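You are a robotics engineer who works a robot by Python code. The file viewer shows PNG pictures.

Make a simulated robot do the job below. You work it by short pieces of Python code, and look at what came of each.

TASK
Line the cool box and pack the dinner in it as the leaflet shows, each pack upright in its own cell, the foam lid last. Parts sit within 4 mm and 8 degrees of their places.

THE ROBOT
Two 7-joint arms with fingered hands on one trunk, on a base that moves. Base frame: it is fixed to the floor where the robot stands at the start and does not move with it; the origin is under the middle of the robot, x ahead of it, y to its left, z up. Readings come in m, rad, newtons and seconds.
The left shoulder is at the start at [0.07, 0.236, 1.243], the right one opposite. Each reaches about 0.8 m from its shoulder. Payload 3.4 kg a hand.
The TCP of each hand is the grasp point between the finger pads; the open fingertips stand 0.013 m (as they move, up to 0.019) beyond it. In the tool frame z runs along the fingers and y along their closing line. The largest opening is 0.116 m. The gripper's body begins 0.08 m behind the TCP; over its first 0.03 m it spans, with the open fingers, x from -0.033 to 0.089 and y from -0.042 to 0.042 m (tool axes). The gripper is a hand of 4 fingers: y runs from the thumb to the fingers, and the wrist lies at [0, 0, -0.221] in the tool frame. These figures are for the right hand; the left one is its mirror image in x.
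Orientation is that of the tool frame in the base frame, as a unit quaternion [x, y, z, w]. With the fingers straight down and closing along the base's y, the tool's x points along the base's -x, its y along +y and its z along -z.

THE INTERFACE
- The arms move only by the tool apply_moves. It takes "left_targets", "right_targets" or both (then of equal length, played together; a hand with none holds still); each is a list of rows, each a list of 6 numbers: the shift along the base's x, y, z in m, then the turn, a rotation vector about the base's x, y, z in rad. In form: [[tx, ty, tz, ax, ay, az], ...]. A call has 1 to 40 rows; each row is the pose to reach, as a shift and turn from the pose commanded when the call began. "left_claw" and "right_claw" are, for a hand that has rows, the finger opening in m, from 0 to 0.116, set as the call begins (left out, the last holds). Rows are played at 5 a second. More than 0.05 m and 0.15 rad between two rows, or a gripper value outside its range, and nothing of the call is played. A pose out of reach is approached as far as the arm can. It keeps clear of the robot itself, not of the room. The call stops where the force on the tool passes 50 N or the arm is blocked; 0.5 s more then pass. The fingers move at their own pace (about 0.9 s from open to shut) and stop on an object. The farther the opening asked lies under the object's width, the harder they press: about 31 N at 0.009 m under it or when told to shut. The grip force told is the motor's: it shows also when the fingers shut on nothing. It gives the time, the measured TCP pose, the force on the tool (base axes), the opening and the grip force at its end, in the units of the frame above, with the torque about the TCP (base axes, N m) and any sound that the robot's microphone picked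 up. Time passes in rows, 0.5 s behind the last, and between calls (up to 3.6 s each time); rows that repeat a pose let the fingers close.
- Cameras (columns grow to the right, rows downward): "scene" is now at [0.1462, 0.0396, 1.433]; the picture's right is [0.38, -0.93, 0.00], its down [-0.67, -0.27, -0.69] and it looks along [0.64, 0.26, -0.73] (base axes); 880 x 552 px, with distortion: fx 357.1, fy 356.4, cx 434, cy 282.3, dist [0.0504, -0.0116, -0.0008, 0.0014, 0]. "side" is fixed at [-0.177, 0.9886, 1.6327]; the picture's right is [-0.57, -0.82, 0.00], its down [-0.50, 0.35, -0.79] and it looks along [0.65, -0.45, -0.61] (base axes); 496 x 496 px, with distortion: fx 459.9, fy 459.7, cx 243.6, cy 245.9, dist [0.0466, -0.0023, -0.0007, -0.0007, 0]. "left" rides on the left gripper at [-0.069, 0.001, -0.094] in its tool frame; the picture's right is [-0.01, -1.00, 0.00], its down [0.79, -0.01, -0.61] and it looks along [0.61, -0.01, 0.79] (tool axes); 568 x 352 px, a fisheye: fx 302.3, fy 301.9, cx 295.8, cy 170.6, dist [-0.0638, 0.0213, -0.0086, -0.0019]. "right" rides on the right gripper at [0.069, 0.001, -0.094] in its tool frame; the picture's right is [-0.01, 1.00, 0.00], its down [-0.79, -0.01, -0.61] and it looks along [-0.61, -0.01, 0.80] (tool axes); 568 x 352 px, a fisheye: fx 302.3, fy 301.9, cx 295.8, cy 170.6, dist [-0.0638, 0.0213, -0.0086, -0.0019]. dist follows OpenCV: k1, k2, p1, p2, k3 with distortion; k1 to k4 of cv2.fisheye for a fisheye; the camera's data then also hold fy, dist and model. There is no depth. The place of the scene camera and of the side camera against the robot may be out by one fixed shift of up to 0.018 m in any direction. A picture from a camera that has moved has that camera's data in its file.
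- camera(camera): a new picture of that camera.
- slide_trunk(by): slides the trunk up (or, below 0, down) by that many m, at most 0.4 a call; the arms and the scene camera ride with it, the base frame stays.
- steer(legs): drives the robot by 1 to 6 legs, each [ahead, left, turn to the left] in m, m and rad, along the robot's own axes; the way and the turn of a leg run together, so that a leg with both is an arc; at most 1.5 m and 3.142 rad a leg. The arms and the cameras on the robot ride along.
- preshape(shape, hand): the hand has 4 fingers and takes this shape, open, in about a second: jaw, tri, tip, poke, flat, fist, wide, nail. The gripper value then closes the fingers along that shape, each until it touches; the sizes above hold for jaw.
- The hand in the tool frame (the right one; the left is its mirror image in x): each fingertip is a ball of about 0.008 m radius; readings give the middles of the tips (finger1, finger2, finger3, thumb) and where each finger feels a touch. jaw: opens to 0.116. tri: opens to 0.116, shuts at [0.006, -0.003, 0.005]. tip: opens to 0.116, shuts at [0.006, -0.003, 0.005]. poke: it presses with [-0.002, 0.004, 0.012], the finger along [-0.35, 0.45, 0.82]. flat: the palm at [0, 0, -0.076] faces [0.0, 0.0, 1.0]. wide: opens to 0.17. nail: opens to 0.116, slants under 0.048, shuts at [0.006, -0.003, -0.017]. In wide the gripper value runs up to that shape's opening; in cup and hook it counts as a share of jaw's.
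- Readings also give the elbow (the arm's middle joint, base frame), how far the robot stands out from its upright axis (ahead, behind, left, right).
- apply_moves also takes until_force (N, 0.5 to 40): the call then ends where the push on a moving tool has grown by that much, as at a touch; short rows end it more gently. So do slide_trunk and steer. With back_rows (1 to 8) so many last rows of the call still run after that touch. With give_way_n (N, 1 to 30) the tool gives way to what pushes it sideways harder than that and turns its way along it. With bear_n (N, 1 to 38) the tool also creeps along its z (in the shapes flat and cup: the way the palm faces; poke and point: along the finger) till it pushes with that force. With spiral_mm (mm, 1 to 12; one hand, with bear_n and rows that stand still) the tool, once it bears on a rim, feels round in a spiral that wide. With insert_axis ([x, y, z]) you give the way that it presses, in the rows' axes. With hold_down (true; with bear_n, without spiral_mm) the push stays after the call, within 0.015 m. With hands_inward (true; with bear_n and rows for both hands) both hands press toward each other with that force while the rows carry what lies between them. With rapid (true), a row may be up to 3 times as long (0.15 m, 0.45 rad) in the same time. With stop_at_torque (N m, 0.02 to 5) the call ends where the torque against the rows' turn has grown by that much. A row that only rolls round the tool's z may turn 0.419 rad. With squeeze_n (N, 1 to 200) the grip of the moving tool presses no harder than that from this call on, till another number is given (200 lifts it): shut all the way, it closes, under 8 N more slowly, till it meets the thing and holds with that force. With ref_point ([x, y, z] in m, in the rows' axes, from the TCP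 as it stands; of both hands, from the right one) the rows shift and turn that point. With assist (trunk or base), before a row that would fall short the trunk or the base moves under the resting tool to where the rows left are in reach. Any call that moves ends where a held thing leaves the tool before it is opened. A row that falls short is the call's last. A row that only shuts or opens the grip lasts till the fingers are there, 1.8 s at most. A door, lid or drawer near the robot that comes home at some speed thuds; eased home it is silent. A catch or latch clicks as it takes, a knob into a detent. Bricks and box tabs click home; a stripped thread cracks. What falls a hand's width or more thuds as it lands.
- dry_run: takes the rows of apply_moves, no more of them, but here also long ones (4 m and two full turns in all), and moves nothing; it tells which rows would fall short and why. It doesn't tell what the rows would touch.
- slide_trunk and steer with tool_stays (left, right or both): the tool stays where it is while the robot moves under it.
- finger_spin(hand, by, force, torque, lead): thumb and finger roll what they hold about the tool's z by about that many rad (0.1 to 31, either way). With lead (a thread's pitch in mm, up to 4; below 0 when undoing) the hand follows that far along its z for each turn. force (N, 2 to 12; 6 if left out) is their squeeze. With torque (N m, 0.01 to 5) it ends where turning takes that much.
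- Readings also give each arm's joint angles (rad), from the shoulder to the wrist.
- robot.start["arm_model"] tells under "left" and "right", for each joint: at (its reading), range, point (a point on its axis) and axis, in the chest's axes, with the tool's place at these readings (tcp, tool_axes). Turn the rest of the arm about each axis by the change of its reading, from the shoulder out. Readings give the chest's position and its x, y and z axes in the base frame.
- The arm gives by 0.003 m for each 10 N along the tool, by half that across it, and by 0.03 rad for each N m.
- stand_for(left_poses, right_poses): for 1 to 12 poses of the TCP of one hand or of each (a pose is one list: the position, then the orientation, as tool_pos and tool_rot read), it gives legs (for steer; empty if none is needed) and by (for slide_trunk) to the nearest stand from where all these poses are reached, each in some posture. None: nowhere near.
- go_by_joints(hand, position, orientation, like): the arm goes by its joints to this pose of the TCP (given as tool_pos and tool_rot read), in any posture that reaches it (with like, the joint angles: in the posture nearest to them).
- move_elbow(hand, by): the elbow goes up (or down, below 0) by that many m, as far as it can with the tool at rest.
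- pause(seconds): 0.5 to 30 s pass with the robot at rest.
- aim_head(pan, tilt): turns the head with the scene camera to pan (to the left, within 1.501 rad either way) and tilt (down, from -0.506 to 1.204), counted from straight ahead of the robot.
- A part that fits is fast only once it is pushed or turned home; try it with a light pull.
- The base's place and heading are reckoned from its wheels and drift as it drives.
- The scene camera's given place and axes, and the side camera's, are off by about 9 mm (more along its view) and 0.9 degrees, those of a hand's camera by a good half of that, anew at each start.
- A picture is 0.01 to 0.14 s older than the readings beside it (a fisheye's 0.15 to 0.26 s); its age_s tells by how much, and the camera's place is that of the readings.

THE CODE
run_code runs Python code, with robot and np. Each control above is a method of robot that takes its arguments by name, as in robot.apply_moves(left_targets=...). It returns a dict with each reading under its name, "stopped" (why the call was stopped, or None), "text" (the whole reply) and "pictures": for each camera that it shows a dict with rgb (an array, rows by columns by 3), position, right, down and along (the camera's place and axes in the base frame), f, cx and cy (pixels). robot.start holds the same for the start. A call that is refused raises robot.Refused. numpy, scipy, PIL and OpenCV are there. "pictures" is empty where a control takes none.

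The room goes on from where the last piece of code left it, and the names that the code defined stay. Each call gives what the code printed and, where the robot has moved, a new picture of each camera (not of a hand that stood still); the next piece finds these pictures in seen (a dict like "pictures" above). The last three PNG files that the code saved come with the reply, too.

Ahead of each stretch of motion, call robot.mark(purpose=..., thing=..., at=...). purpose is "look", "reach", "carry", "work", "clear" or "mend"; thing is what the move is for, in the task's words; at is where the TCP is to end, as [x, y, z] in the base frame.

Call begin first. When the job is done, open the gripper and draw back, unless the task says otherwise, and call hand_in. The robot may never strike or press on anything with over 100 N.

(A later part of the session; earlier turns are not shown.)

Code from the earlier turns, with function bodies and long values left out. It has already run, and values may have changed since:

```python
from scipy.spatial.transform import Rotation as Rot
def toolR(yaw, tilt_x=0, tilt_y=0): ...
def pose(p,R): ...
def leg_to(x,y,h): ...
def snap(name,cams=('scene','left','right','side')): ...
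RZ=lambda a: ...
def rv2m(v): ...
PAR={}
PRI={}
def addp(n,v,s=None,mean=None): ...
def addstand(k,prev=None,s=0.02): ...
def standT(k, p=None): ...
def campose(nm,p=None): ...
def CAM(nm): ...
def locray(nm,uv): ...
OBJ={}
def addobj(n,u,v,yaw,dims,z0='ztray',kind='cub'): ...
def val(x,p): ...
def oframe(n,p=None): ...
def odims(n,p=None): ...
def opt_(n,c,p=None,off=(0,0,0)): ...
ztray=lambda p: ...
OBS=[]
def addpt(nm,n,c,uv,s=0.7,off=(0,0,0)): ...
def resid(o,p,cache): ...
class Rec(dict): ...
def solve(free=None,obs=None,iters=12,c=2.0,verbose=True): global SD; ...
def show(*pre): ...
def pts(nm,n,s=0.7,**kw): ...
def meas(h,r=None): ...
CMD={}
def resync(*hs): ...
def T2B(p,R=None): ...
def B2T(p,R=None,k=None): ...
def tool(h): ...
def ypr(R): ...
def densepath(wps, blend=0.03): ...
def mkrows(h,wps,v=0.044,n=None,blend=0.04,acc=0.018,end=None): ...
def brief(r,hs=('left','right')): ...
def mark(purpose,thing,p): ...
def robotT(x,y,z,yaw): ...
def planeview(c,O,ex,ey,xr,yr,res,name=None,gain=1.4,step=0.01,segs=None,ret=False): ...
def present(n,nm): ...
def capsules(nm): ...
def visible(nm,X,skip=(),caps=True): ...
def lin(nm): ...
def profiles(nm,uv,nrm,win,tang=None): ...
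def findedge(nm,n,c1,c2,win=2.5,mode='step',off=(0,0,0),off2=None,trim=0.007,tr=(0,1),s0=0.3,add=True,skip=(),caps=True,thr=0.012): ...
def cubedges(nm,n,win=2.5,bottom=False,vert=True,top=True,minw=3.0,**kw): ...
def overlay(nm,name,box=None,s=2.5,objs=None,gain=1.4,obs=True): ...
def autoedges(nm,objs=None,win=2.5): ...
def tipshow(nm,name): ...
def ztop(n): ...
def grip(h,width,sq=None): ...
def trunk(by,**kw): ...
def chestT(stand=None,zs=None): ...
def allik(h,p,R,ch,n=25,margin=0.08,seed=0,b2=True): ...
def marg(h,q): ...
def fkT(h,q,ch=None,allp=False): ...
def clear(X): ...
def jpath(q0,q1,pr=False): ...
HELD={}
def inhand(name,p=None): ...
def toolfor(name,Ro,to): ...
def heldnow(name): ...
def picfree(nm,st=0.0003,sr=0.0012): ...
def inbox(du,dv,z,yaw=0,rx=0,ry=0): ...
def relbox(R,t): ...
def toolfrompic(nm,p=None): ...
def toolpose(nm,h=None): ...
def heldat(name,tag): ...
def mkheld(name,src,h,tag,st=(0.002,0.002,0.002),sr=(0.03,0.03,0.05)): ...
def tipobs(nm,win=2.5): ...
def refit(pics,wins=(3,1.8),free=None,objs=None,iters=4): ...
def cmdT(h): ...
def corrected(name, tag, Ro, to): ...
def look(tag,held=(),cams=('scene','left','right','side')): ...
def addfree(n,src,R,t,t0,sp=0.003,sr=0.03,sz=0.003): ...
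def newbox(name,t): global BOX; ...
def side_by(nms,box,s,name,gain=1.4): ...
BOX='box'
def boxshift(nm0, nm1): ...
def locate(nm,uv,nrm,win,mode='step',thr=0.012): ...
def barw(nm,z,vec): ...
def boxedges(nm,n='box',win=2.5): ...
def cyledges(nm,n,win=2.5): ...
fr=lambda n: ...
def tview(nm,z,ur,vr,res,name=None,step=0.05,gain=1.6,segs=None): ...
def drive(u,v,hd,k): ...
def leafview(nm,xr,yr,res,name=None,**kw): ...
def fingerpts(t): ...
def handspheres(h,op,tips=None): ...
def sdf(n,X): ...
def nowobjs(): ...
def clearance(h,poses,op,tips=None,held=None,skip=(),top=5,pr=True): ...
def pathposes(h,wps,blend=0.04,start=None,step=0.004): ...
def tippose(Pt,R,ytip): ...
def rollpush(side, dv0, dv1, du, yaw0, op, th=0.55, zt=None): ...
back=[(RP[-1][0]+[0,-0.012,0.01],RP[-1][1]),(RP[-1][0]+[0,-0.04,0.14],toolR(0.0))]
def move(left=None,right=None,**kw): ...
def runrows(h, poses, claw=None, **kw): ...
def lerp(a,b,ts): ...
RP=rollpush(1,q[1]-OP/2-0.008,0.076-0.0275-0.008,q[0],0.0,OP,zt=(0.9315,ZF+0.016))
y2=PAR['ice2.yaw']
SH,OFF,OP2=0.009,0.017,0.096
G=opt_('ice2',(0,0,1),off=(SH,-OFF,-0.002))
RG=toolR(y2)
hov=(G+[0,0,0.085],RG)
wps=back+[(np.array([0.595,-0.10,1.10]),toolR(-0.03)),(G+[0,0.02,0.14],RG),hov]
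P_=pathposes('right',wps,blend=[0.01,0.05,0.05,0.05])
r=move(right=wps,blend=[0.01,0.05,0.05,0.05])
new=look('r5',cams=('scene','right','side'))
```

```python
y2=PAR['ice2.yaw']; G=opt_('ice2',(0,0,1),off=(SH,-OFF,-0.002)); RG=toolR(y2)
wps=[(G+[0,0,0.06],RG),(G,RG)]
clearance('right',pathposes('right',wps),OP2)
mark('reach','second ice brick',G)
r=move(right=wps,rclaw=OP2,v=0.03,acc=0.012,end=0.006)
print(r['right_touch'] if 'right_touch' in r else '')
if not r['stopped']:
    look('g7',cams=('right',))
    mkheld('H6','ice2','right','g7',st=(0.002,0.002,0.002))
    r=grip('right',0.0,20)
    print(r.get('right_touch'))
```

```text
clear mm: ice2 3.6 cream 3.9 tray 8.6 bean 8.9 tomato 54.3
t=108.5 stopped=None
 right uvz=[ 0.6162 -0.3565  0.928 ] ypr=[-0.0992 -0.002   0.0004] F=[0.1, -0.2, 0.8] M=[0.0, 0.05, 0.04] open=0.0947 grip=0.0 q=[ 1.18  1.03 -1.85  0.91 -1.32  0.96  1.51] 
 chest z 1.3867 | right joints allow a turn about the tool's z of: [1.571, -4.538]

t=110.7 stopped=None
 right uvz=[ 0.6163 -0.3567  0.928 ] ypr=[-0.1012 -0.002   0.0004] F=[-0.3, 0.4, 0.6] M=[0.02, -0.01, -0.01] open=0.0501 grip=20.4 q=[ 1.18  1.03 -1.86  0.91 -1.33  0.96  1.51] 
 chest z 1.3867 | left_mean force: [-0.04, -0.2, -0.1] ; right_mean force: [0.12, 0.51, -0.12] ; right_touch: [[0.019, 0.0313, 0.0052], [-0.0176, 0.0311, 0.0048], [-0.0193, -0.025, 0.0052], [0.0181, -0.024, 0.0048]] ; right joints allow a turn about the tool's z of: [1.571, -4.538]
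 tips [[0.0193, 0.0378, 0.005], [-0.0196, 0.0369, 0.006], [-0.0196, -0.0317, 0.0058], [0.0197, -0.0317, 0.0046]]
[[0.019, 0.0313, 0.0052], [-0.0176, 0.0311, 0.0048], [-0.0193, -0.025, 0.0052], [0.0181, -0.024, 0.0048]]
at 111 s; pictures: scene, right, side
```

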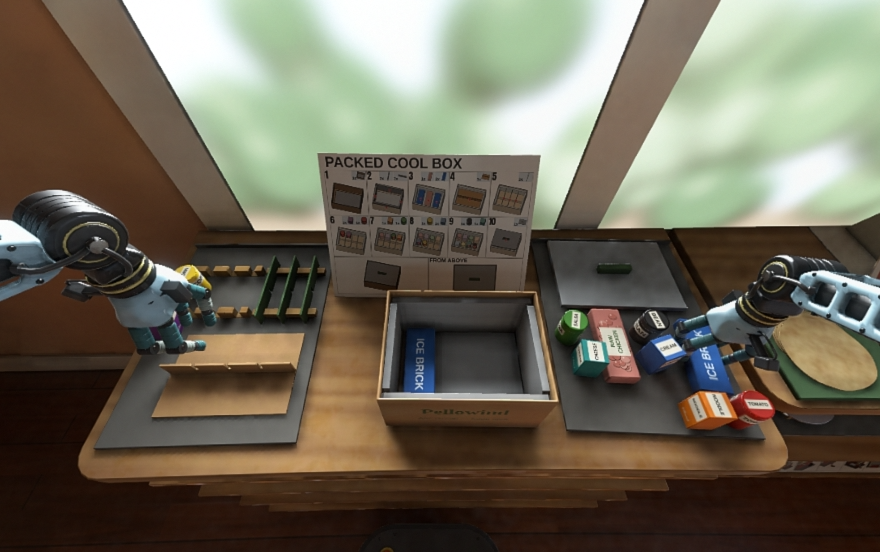

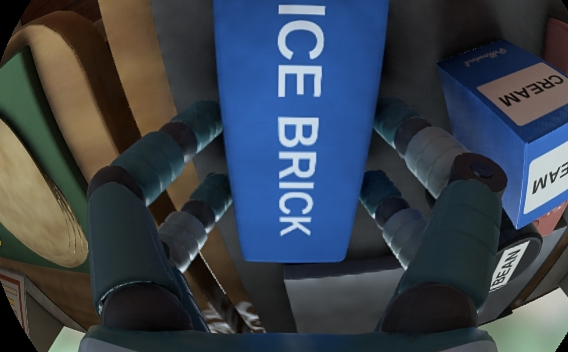

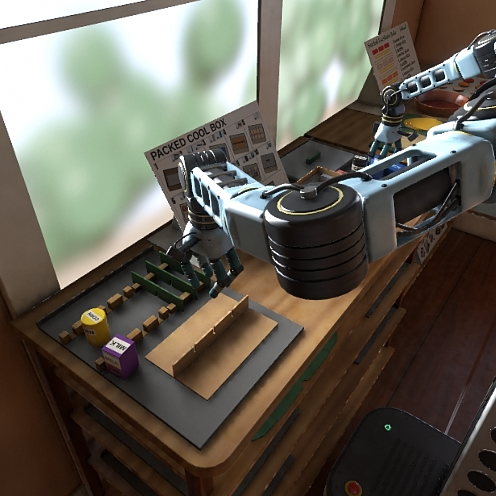

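```python
print(HELD['H6'],HELD['H5'],[ (k,round(PAR[k],4)) for k in PAR if k.startswith('H5.')])
HELD['H6']['tcp'][1]=-0.003
OBJ['ice2']['t1']=108.6
print(inhand('H6'))
Hp=toolfor('H6',*inbox(0,-0.049,1.05-0.0215))
print(Hp[0],ypr(Hp[1]))
p0,R0=cmdT('right')
wps=[(p0+[0,0,0.10],R0),(np.array([0.60,-0.25,1.085]),toolR(-0.07)),(np.array([Hp[0][0],Hp[0][1]-0.02,1.09]),Hp[1]),Hp]
clearance('right',pathposes('right',wps,blend=0.04),0.050,held='H6')
```

```text
{'h': 'right', 'src': 'ice2', 'Rrel': array([[-1.    , -0.0014,  0.0037],
       [-0.0014,  1.    ,  0.0014],
       [-0.0037,  0.0014, -1.    ]]), 'tcp': array([ 0.0092, -0.0169,  0.0204])} {'h': 'right', 'src': 'ice1', 'Rrel': array([[-1.    , -0.0042,  0.0004],
       [-0.0042,  1.    , -0.0025],
       [-0.0004, -0.0025, -1.    ]]), 'tcp': array([-0.0021,  0.0003,  0.0215])} [('H5.dx', np.float64(0.0012)), ('H5.ax', np.float64(-0.0029)), ('H5.dy', np.float64(0.0012)), ('H5.ay', np.float64(0.0036)), ('H5.dz', np.float64(0.0003)), ('H5.az', np.float64(0.0034))]
(array([[-1.    , -0.0014,  0.0037],
       [-0.0014,  1.    ,  0.0014],
       [-0.0037,  0.0014, -1.    ]]), array([0.0091, 0.003 , 0.0204]))
[0.5845 0.0567 1.0489] [ 0.0016 -0.0037  0.0014]
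  clear mm: *tray 0.8 *tomato 7.6 tray 8.6 cream 9.3 *linB 11.2
at 111 s; pictures: none, as the robot has not moved
```

```python
mark('carry','second ice brick',toolfor('H6',*inbox(0,-0.049,0.915))[0])
r=move(right=wps,blend=0.04)
new=look('h7',held=['H6'],cams=('scene','right','side'))
refit(new,free=lambda n:n.startswith('h7_') or n.startswith('H6.'))
print([ (k,round(PAR[k],4)) for k in PAR if k.startswith('H6.')])
print(relbox(*oframe('H6@h7')))
overlay('h7_right','o.png',s=2.4,obs=False); overlay('h7_scene','o2.png',box=(360,220,640,440),s=4,obs=False)
```

```text
t=114.9 stopped=None
 right uvz=[0.5849 0.0576 1.0494] ypr=[ 0.0015  0.002  -0.0003] F=[-0.3, 0.2, -2.5] M=[-0.03, -0.03, 0.01] open=0.0483 grip=19.9 q=[ 1.52  0.63 -1.86  1.82 -1.7   1.26  2.8 ] 
 chest z 1.3856 | right_touch: [[0.0187, 0.0316, 0.0052], [-0.0182, 0.0313, 0.0046], [-0.0191, -0.0248, 0.0036], [0.018, -0.0238, 0.0036]] ; right joints allow a turn about the tool's z of: [0.175, -5.76]
h7_scene 296 rms 0.42 | h7_right 148 rms 0.48 | h7_side 94 rms 0.23 | 
[('H6.dx', np.float64(0.0005)), ('H6.ax', np.float64(-0.017)), ('H6.dy', np.float64(0.0008)), ('H6.ay', np.float64(0.0103)), ('H6.dz', np.float64(-0.0003)), ('H6.az', np.float64(-0.0282))]
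(array([ 0.0004, -0.0467,  1.0277]), array([-0.0191,  0.006 , -0.0265]))
at 115 s; pictures: scene, right, side, o.png, o2.png
```

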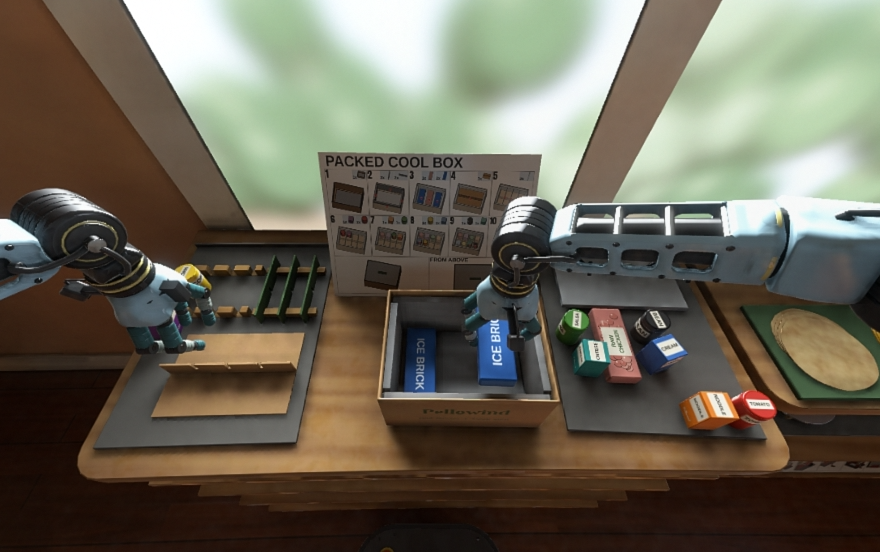

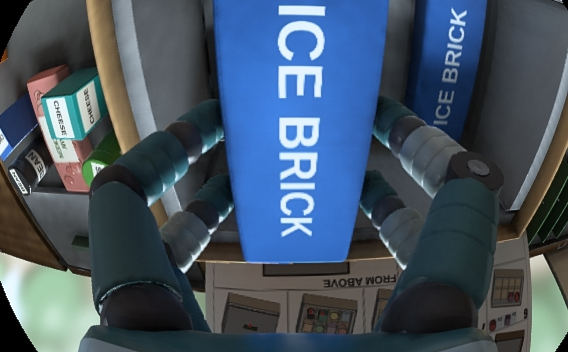

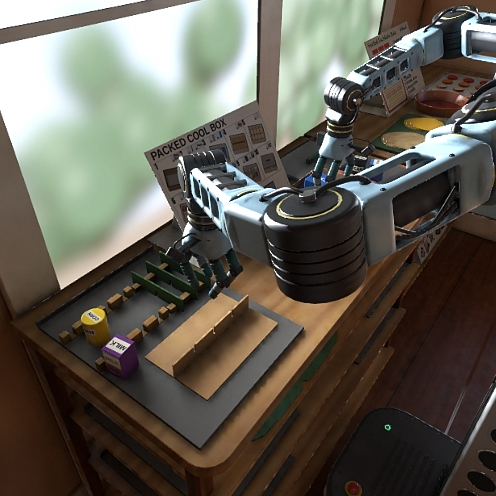

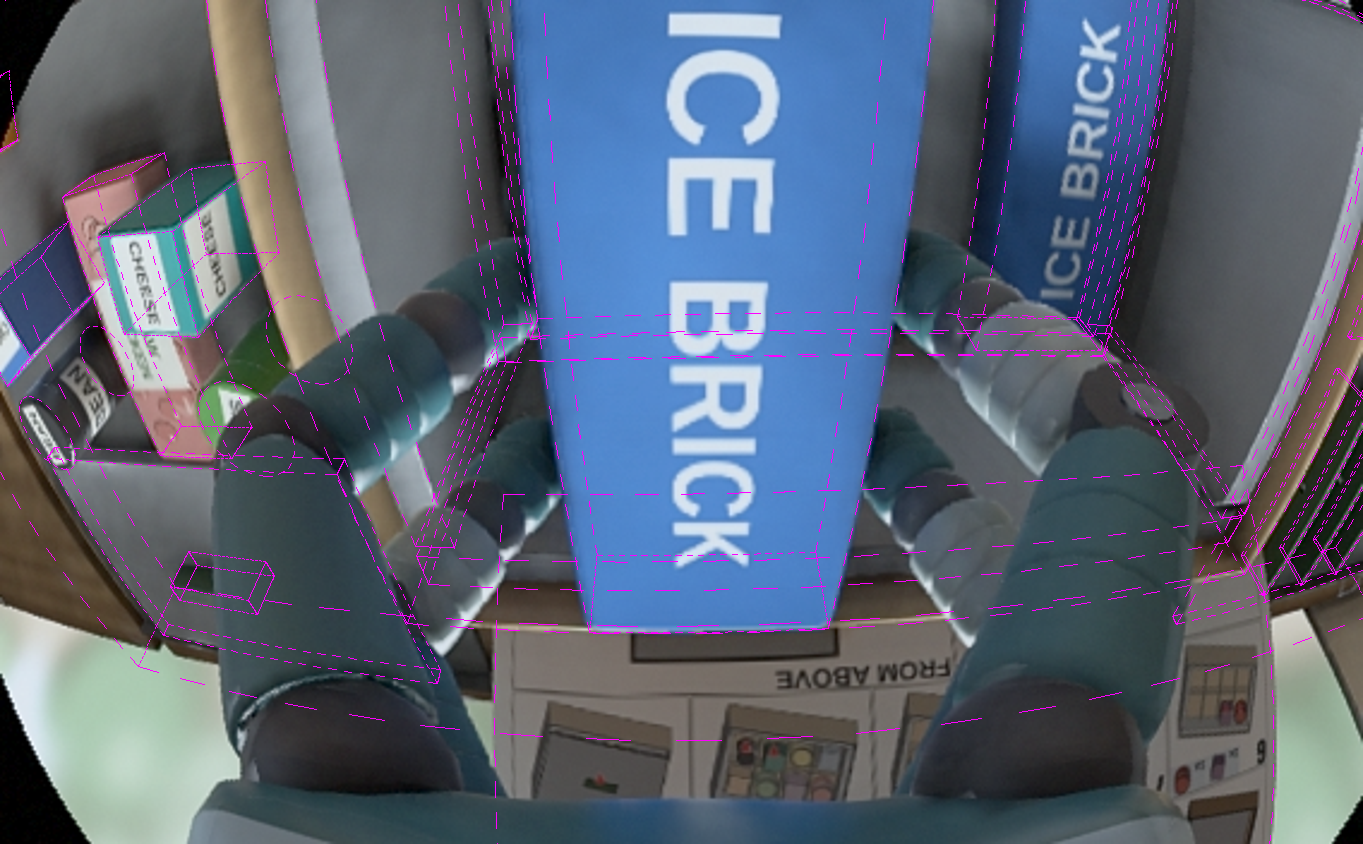

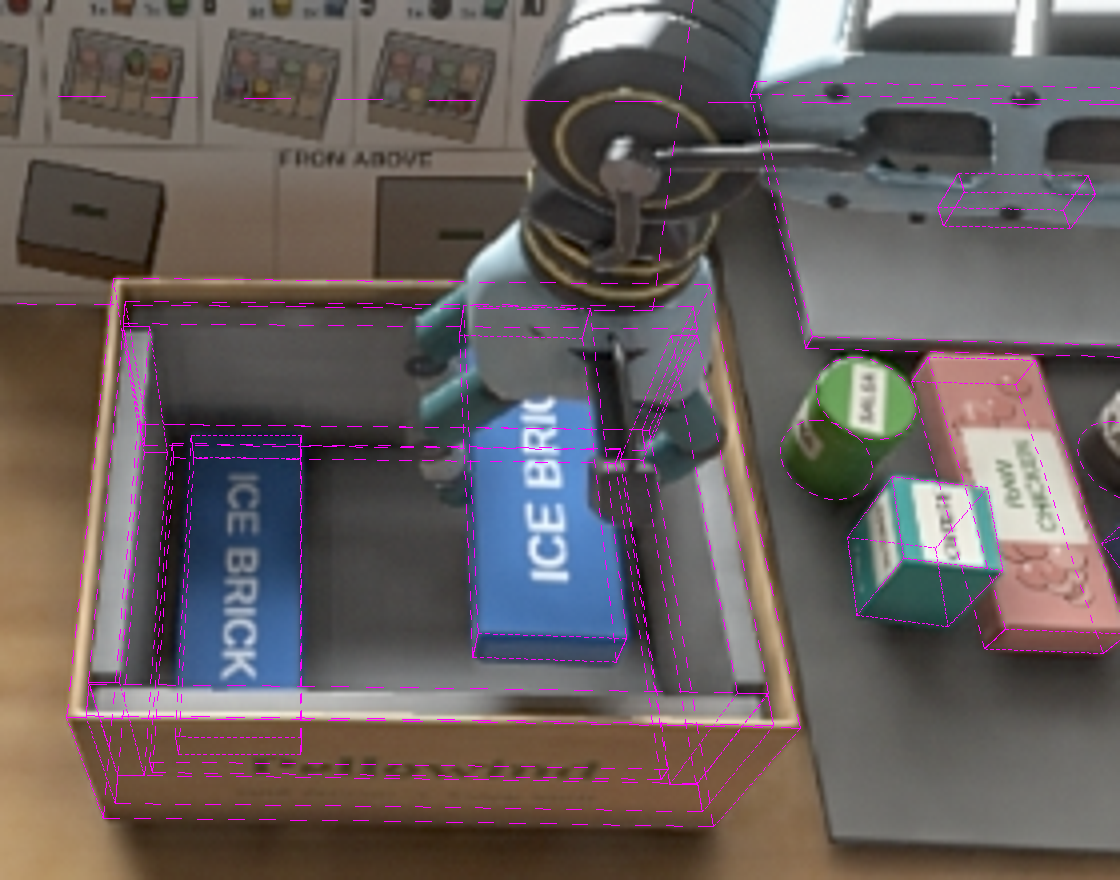

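```python
Rb_,tb=oframe(BOX)
for p,R in RP: 
    tp=p+R.apply([0,-0.04,0.005]); print(np.round(relbox(R.as_matrix(),tp)[0],4),ypr(R))
D=corrected('H6','h7',*inbox(0,-0.047,0.915)); print(D[0],ypr(D[1]),relbox(D[1].as_matrix(),D[0])[0])
U=corrected('H6','h7',*inbox(0,-0.047,1.015))
Dh=(D[0]+[0,0,0.006],D[1])
clearance('right',pathposes('right',[U,D]),0.050,held='H6')
clearance('right',[D],0.064)
```

```text
[-0.0028  0.0068  0.9314] [ 0.0002 -0.      0.1371]
[-0.0028  0.0068  0.9312] [ 0.0002 -0.0001  0.2715]
[-0.0028  0.0068  0.9311] [ 0.0002 -0.0001  0.4009]
[-0.0028  0.0068  0.931 ] [ 0.0002 -0.0001  0.5227]
[-0.0028  0.0405  0.931 ] [ 0.0002 -0.0001  0.5227]
[0.584  0.0562 0.9361] [0.0281 0.0023 0.0203] [ 0.0088 -0.0525  0.9361]
  clear mm: *floor 0.2 linR 1.3 floor 7.4 *tray 7.6 *linF 8.2
  clear mm: linR -1.5 floor 7.3 box 11.5 linF 11.8 tray 14.7
at 115 s; pictures: none, as the robot has not moved
```

```python
D=corrected('H6','h7',*inbox(0,-0.042,0.915)); U=corrected('H6','h7',*inbox(0,-0.042,1.015))
Dh=(D[0]+[0,0,0.006],D[1])
clearance('right',pathposes('right',[U,D]),0.050,held='H6')
q=relbox(D[1].as_matrix(),D[0])[0]
RP=rollpush(-1,q[1]+0.040,-(0.076-0.0273-0.008),0.007,0.0,0.064,zt=(0.9315,0.931))
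rows=RP[:4]+lerp(RP[3],RP[4],[.2,.45,.7,.9,1])
for a in [D]+rows: clearance('right',[a],0.064,top=3)
mark('carry','second ice brick',D[0])
r=move(right=[U,Dh],v=0.035,acc=0.014,end=0.008,blend=0.01)
if not r['stopped']:
    r=move(right=[(D[0]-[0,0,0.004],D[1])],v=0.004,until_force=2.5)
    new=look('d7',held=['H6'],cams=('scene','right'))
    refit(new,free=lambda n:n.startswith('d7_') or n.startswith('H6.'))
    print(relbox(*oframe('H6@d7')), cmdT('right')[0])
```

```text
clear mm: *floor 0.2 linR 6.3 floor 7.4 *tray 7.6 *linF 8.2
  clear mm: linR 3.5 floor 7.3 linF 11.8
  clear mm: floor 8.4 linR 11.5 box 12.9
  clear mm: floor 8.2 box 13.4 linF 15.5
  clear mm: floor 8.1 box 12.8 linF 14.3
  clear mm: floor 8.0 linF 11.1 box 11.1
  clear mm: floor 8.0 linF 11.1 box 11.1
  clear mm: floor 8.0 linF 11.1 box 11.1
  clear mm: floor 8.0 linR 11.1 linF 11.1
  clear mm: linR 4.5 floor 8.0 linF 11.1
  clear mm: linR 1.1 floor 8.0 linF 11.1
t=116.6 stopped=None
 right uvz=[0.5832 0.0621 0.9427] ypr=[ 0.0298 -0.0018  0.0164] F=[-0.3, 0.8, -1.8] M=[0.01, -0.04, 0.01] open=0.0483 grip=19.8 q=[ 1.34  0.52 -1.96  1.61 -1.82  1.07  2.74] 
 chest z 1.3827 | right_touch: [[0.0194, 0.032, 0.0051], [-0.0181, 0.0314, 0.0047], [-0.0187, -0.0254, 0.004], [0.0182, -0.0237, 0.0039]] ; right joints allow a turn about the tool's z of: [0.349, -5.76]
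t=117.9 stopped=stopped in row 3 (right hand): the force on the tool changed by as much as was asked; the commanded pose now lies on the row's line, as far along as the tool got
 right uvz=[0.5844 0.0631 0.9363] ypr=[ 0.0298 -0.0021  0.0144] F=[-0.8, -0.7, -1.4] M=[-0.01, 0.0, -0.03] open=0.0483 grip=19.6 q=[ 1.32  0.51 -1.96  1.6  -1.82  1.06  2.74] 
 chest z 1.3827 | right_touch: [[0.0182, 0.0315, 0.0056], [-0.0178, 0.0311, 0.0054], [-0.0185, -0.025, 0.0042], [0.0179, -0.0246, 0.0031]] ; right joints allow a turn about the tool's z of: [0.349, -5.76] ; stopped in row 3 (right hand): the force on the tool changed by as much as was asked; the commanded pose now lies on the row's line, as far along as the tool got
d7_scene 222 rms 0.31 | d7_right 30 rms 0.27 | 
(array([-0.0003, -0.044 ,  0.915 ]), array([ 0.0069,  0.0099, -0.0017])) [0.584  0.0612 0.9363]
at 118 s; pictures: scene, right, side
```

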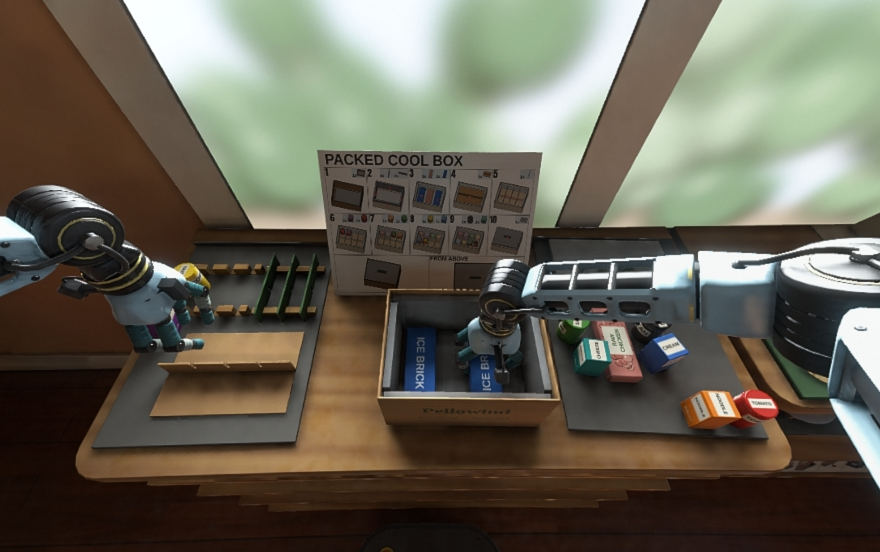

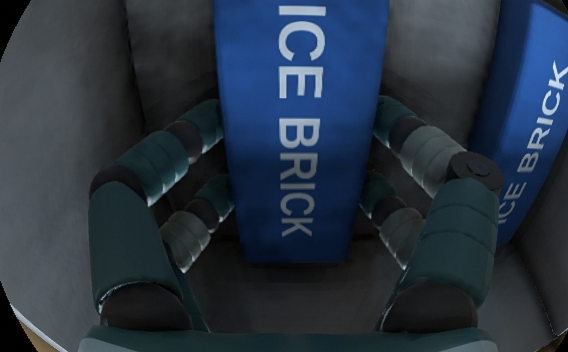

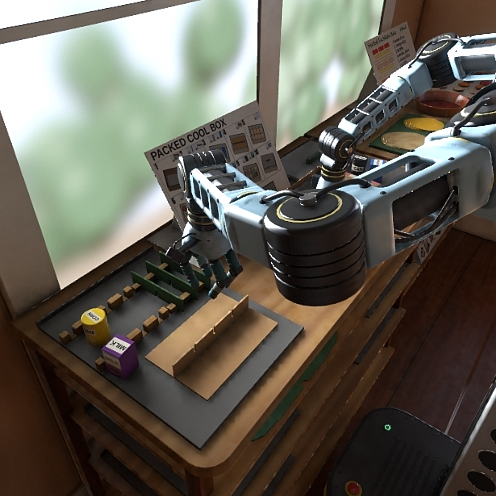

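```python
R_,t_=oframe('H6@d7')
p0,R0=CMD['right']; B=[T2B(p,R) for p,R in rows]
dr=robot.dry_run(right_targets=[np.round(np.r_[p-p0,(R*R0.inv()).as_rotvec()],5).tolist() for p,R in B]); print(dr['text'])
if 'every row is in reach' in dr['text']:
    mark('work','second ice brick',rows[-1][0])
    r=runrows('right',rows,claw=0.064)
    Rn,tn=inbox(-0.0003,-0.076,0.915); addfree('iceR','ice2',Rn,tn,r['clock']-0.1)
    new=look('p7',cams=('scene','right','side'))
    refit(new,wins=(4,2),free=lambda n:n.startswith('p7_') or n.startswith('iceR.'))
    print(relbox(*oframe('iceR')))
    overlay('p7_right','o.png',s=2.4,obs=False); overlay('p7_scene','o2.png',box=(360,220,640,440),s=4,obs=False)
```

```text
every row is in reach
right fingertips at the last pose, as now bent (base frame): [[0.521, 0.225, 0.933], [0.558, 0.235, 0.933], [0.574, 0.182, 0.969], [0.537, 0.171, 0.968]]
Traceback (most recent call last):
  File "code73", line 6, in <module>
    r=runrows('right',rows,claw=0.064)
  File "code60", line 18, in runrows
    r=robot.apply_moves(**a,**kw); STATE['r']=r; LOG.append((a,kw,r['text'])); CMD[h]=B[-1]
Refused: row 1 steps farther than a row can; nothing moved
at 118 s; pictures: scene, side
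```

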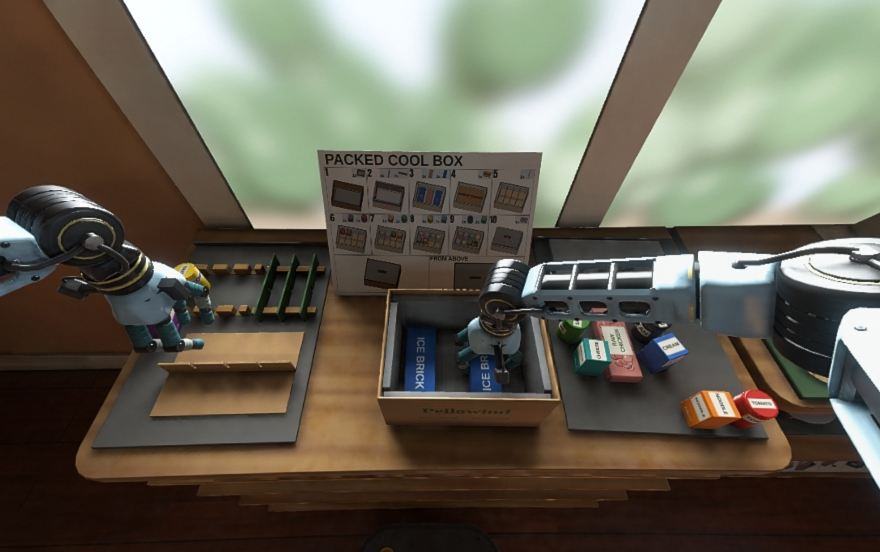

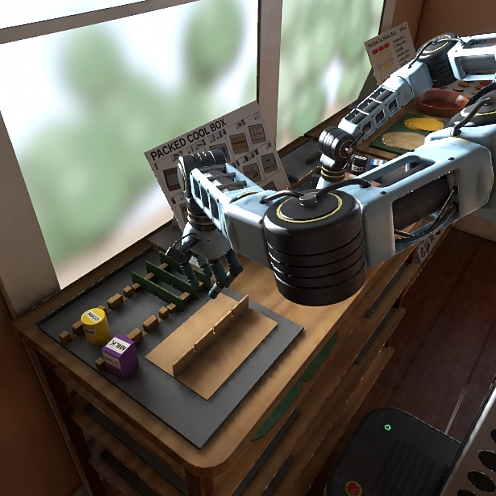

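```python
rows2=lerp(cmdT('right'),rows[0],[0.25])+rows
mark('work','second ice brick',rows[-1][0])
r=runrows('right',rows2,claw=0.064)
Rn,tn=inbox(-0.0003,-0.076,0.915); addfree('iceR','ice2',Rn,tn,r['clock']-0.1)
new=look('p7',cams=('scene','right','side'))
refit(new,wins=(4,2),free=lambda n:n.startswith('p7_') or n.startswith('iceR.'))
print(relbox(*oframe('iceR')))
overlay('p7_right','o.png',s=2.4,obs=False); overlay('p7_scene','o2.png',box=(360,220,640,440),s=4,obs=False)
```

```text
t=120.2 stopped=None
 right uvz=[0.582  0.0397 0.9571] ypr=[ 0.0021 -0.0028 -0.5267] F=[0.3, 0.1, -0.1] M=[0.03, 0.0, -0.01] open=0.0640 grip=0.0 q=[ 1.36  0.16 -2.08  1.36 -1.82  1.54  2.91] 
 chest z 1.3827 | right_touch: [[0.019, 0.0344, 0.0092], -, -, -] ; right joints allow a turn about the tool's z of: [0.524, -5.934]
p7_scene 159 rms 0.33 | p7_right 30 rms 0.46 | p7_side 92 rms 0.23 | 
(array([-0.0024, -0.0735,  0.9143]), array([-0.0034,  0.0094, -0.0277]))
at 120 s; pictures: scene, right, side, o.png, o2.png
```

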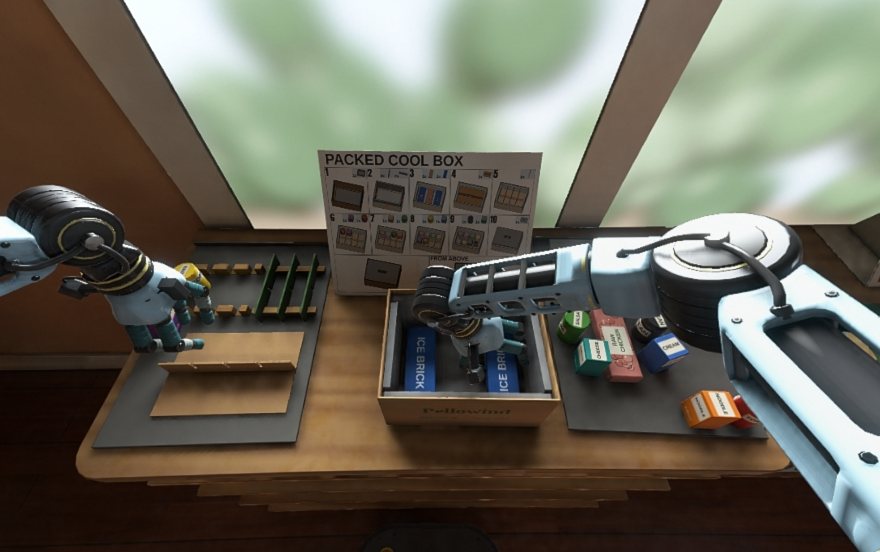

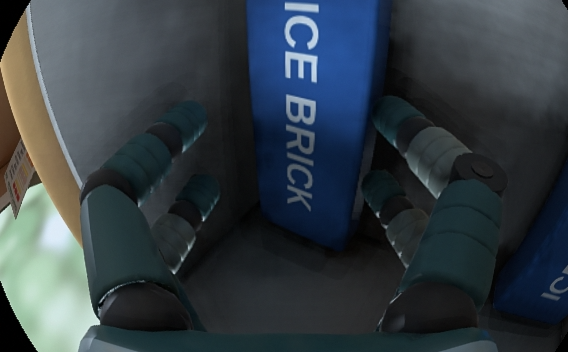

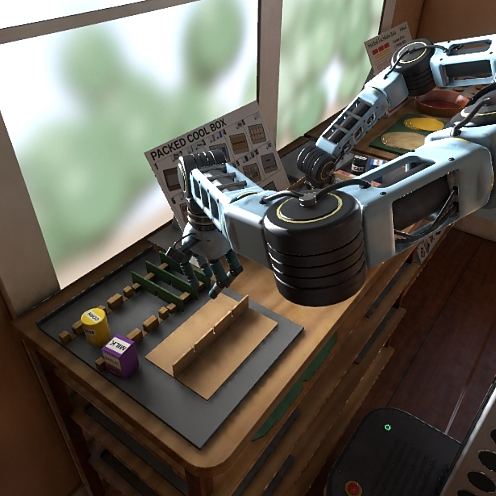

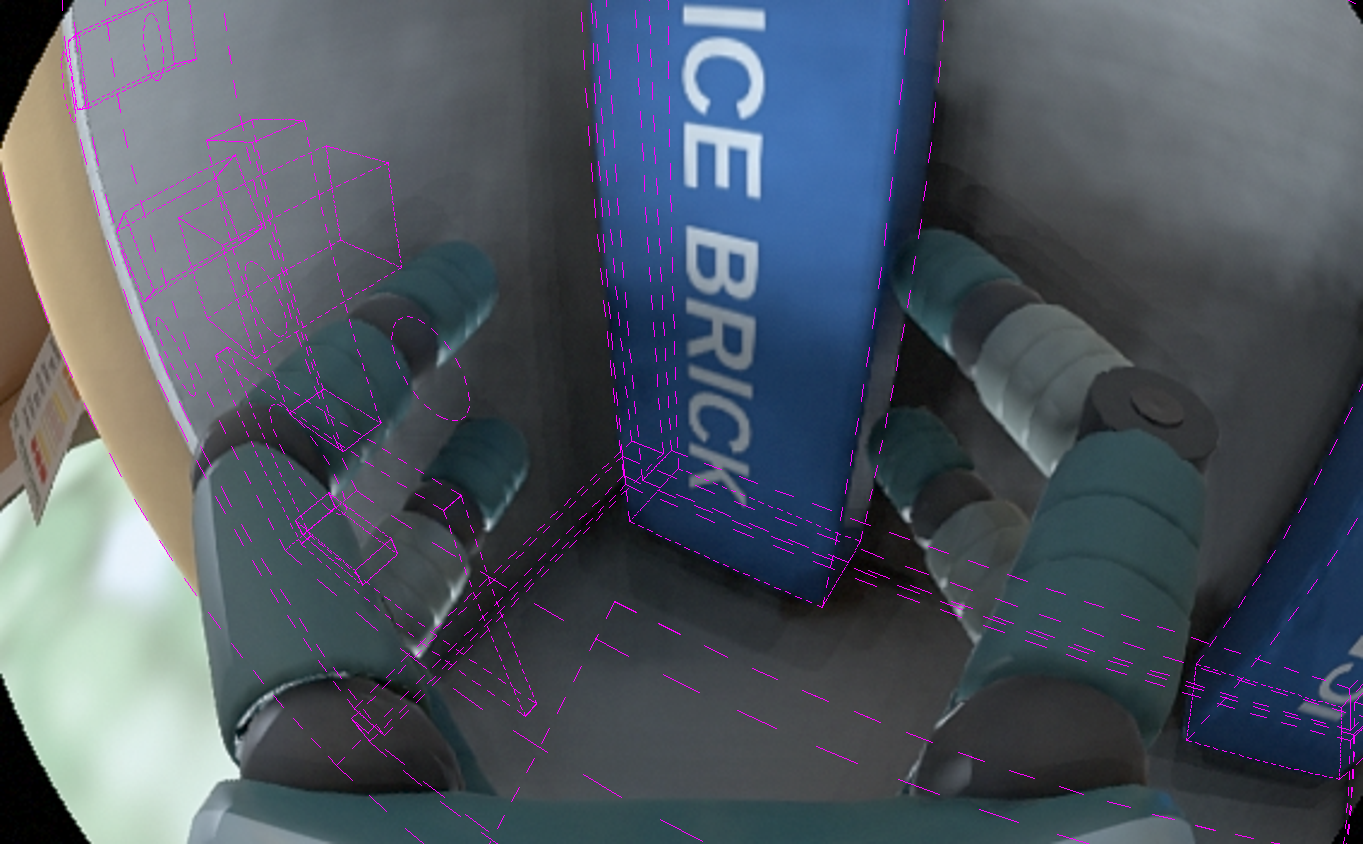

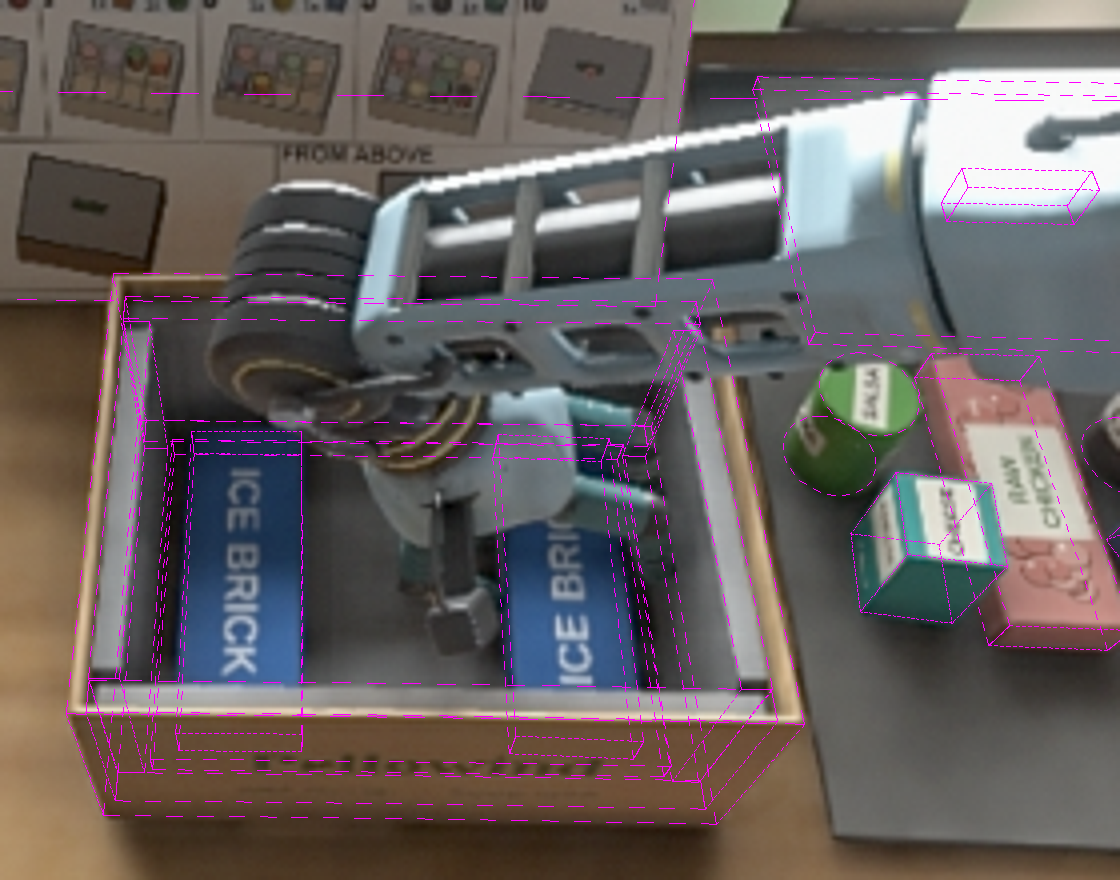

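```python
print(rows[-1][0], toolfrompic('p7_right')[0], tool('right')[0])
print([(o['pic'],o.get('obj'),len(o['res'])) for o in OBS if o['pic'].startswith('p7') and 'ice' in str(o.get('obj'))])
print([k for k in OBS[-1]])
overlay('p7_right','o.png',box=(200,0,430,290),s=4.5,obs=True,objs=['iceR'],gain=2); overlay('p7_scene','o2.png',box=(390,310,540,410),s=9,obs=True,objs=['iceR','iceL'],gain=2)
```

```text
[0.5823 0.0365 0.9562] [0.5822 0.0384 0.9554] [0.582  0.0397 0.9571]
[('p7_scene', 'iceL', 6), ('p7_scene', 'iceL', 6), ('p7_scene', 'iceR', 6), ('p7_right', 'iceL', 6), ('p7_right', 'iceR', 6), ('p7_right', 'iceR', 6), ('p7_right', 'iceR', 6)]
['t', 'pic', 'obj', 'c', 'c2', 'off', 'off2', 'd', 's', 'uv', 'auto', 'dep', 'res']
at 120 s; pictures: o.png, o2.png
```

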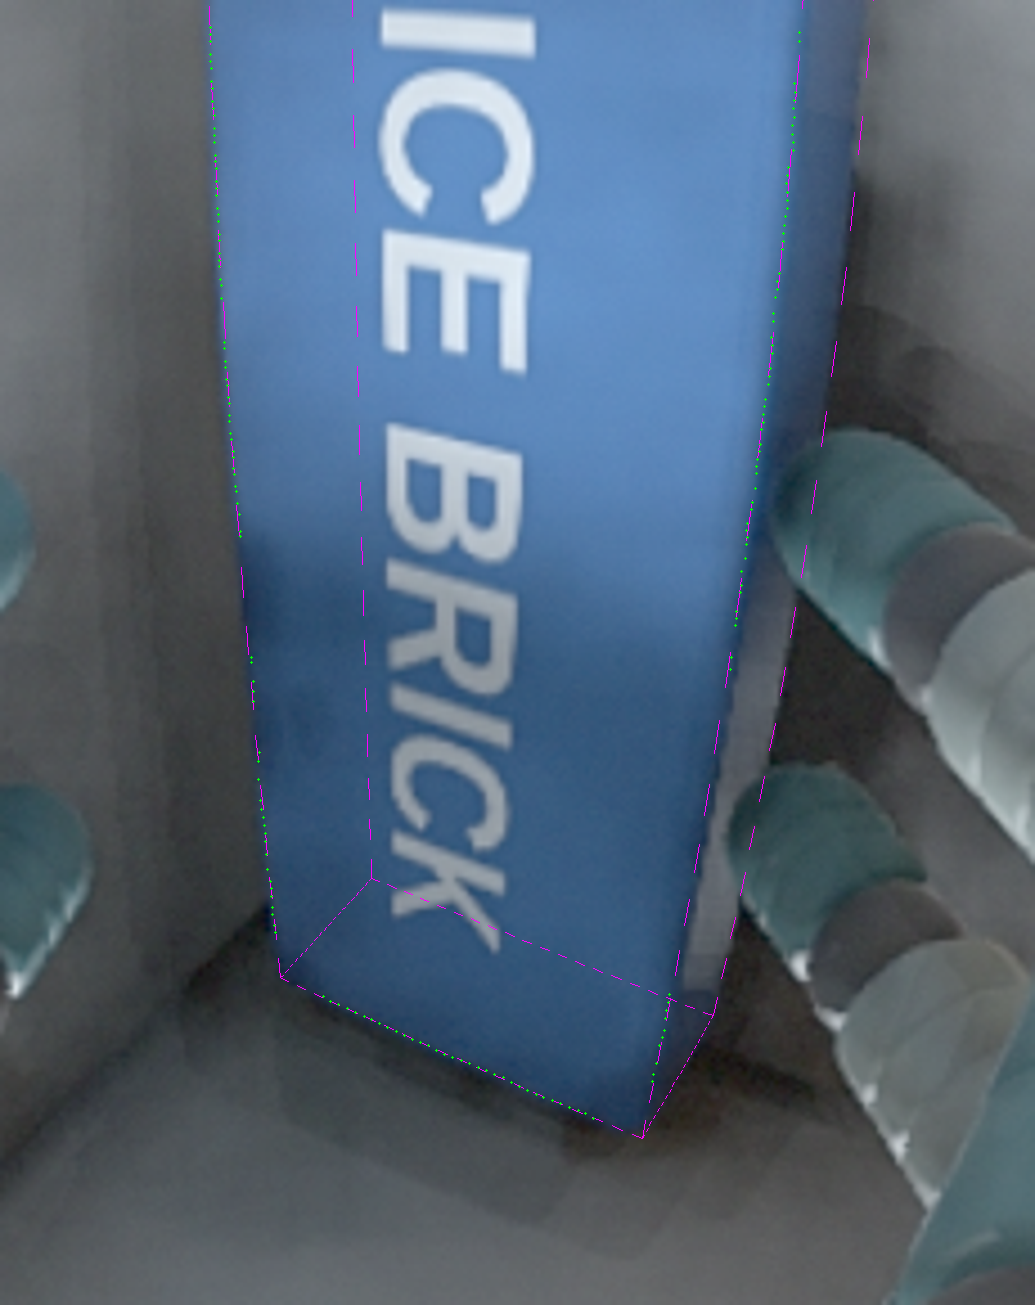

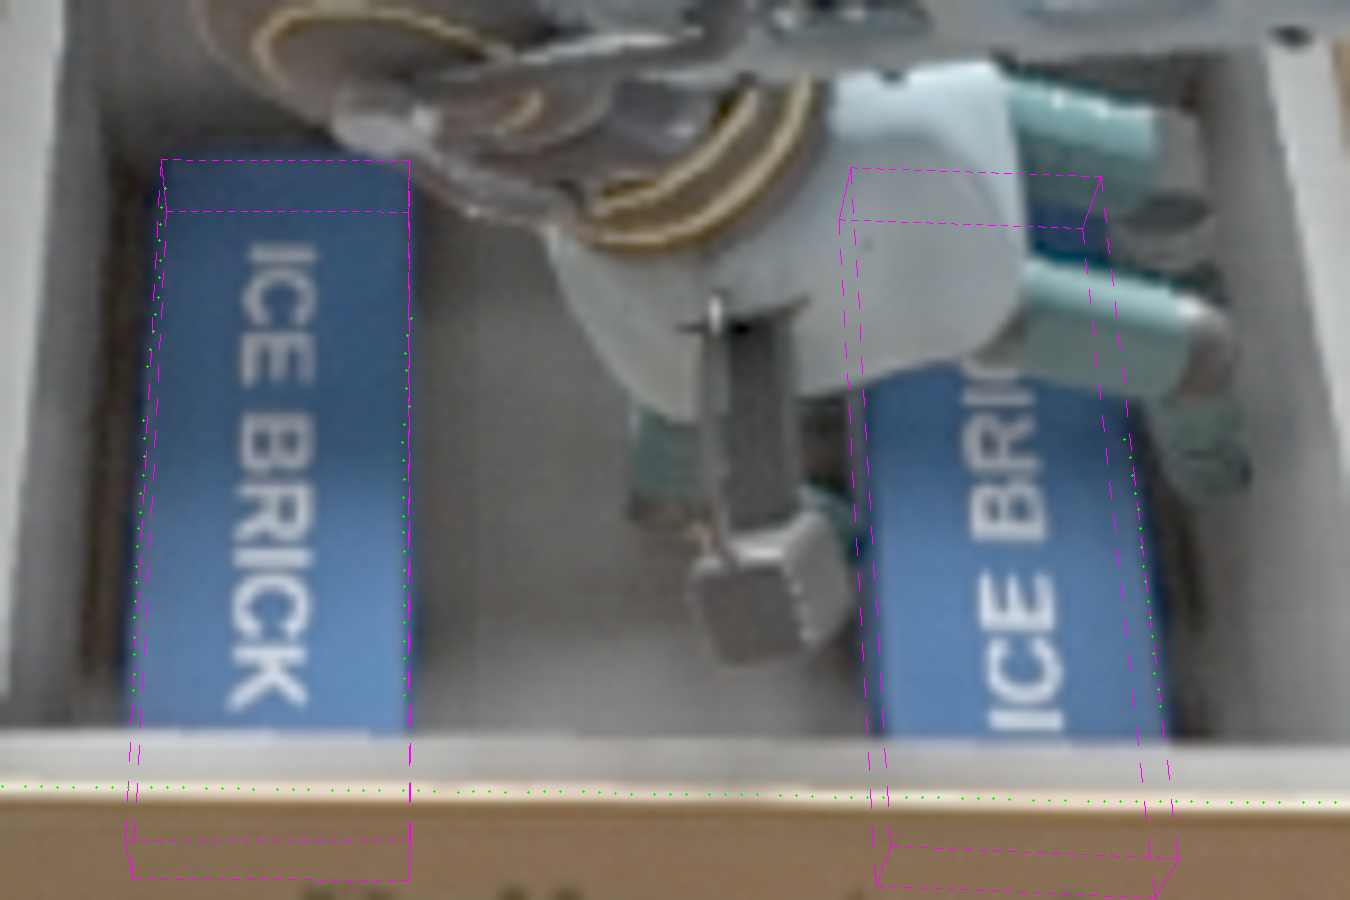

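```python
N=rollpush(-1,0,-(0.0407+0.0028),0.009,0.0,0.064,th=0.59,zt=(0.931,0.931))[-1]
clearance('right',[(N[0]+[0,0.002,0],N[1])],0.064)
mark('work','second ice brick',N[0])
r=runrows('right',lerp(cmdT('right'),N,[0.5,1]))
OBJ['iceR']['t0']=r['clock']-0.1
OBS[:]=[o for o in OBS if not(o.get('obj')=='iceR')]
PAR['iceR.v']-=0.0025; PAR['iceR.u']+=0.0015
for k in('iceR.u','iceR.v','iceR.yaw'): PRI[k]=(PAR[k],PRI[k][1])
PRI['iceR.z']=(0.915,0.0005); PRI['iceR.rx']=(0,0.003); PRI['iceR.ry']=(0,0.003)
new=look('p8',cams=('scene','right'))
refit(new,wins=(4,2),free=lambda n:n.startswith('p8_') or n.startswith('iceR.'))
print(relbox(*oframe('iceR')))
overlay('p8_right','o.png',box=(200,0,568,352),s=3.2,obs=True,objs=['iceR','iceL'],gain=2)
```

```text
clear mm: iceR -3.5 linR 2.1 floor 8.0 linF 10.8 box 12.5
t=121.1 stopped=None
 right uvz=[0.5851 0.0364 0.9579] ypr=[-0.0007 -0.0043 -0.5547] F=[-0.1, 1.2, -0.8] M=[-0.03, 0.0, 0.0] open=0.0639 grip=0.1 q=[ 1.36  0.13 -2.09  1.33 -1.82  1.57  2.91] 
 chest z 1.3822 | right_touch: [[0.0196, 0.0345, 0.0082], -, -, -] ; right joints allow a turn about the tool's z of: [0.175, -5.934]
p8_scene 156 rms 0.34 | p8_right 33 rms 0.22 | 
(array([-0.0023, -0.076 ,  0.9148]), array([ 0.    ,  0.0016, -0.022 ]))
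at 121 s; pictures: scene, side, o.png
```

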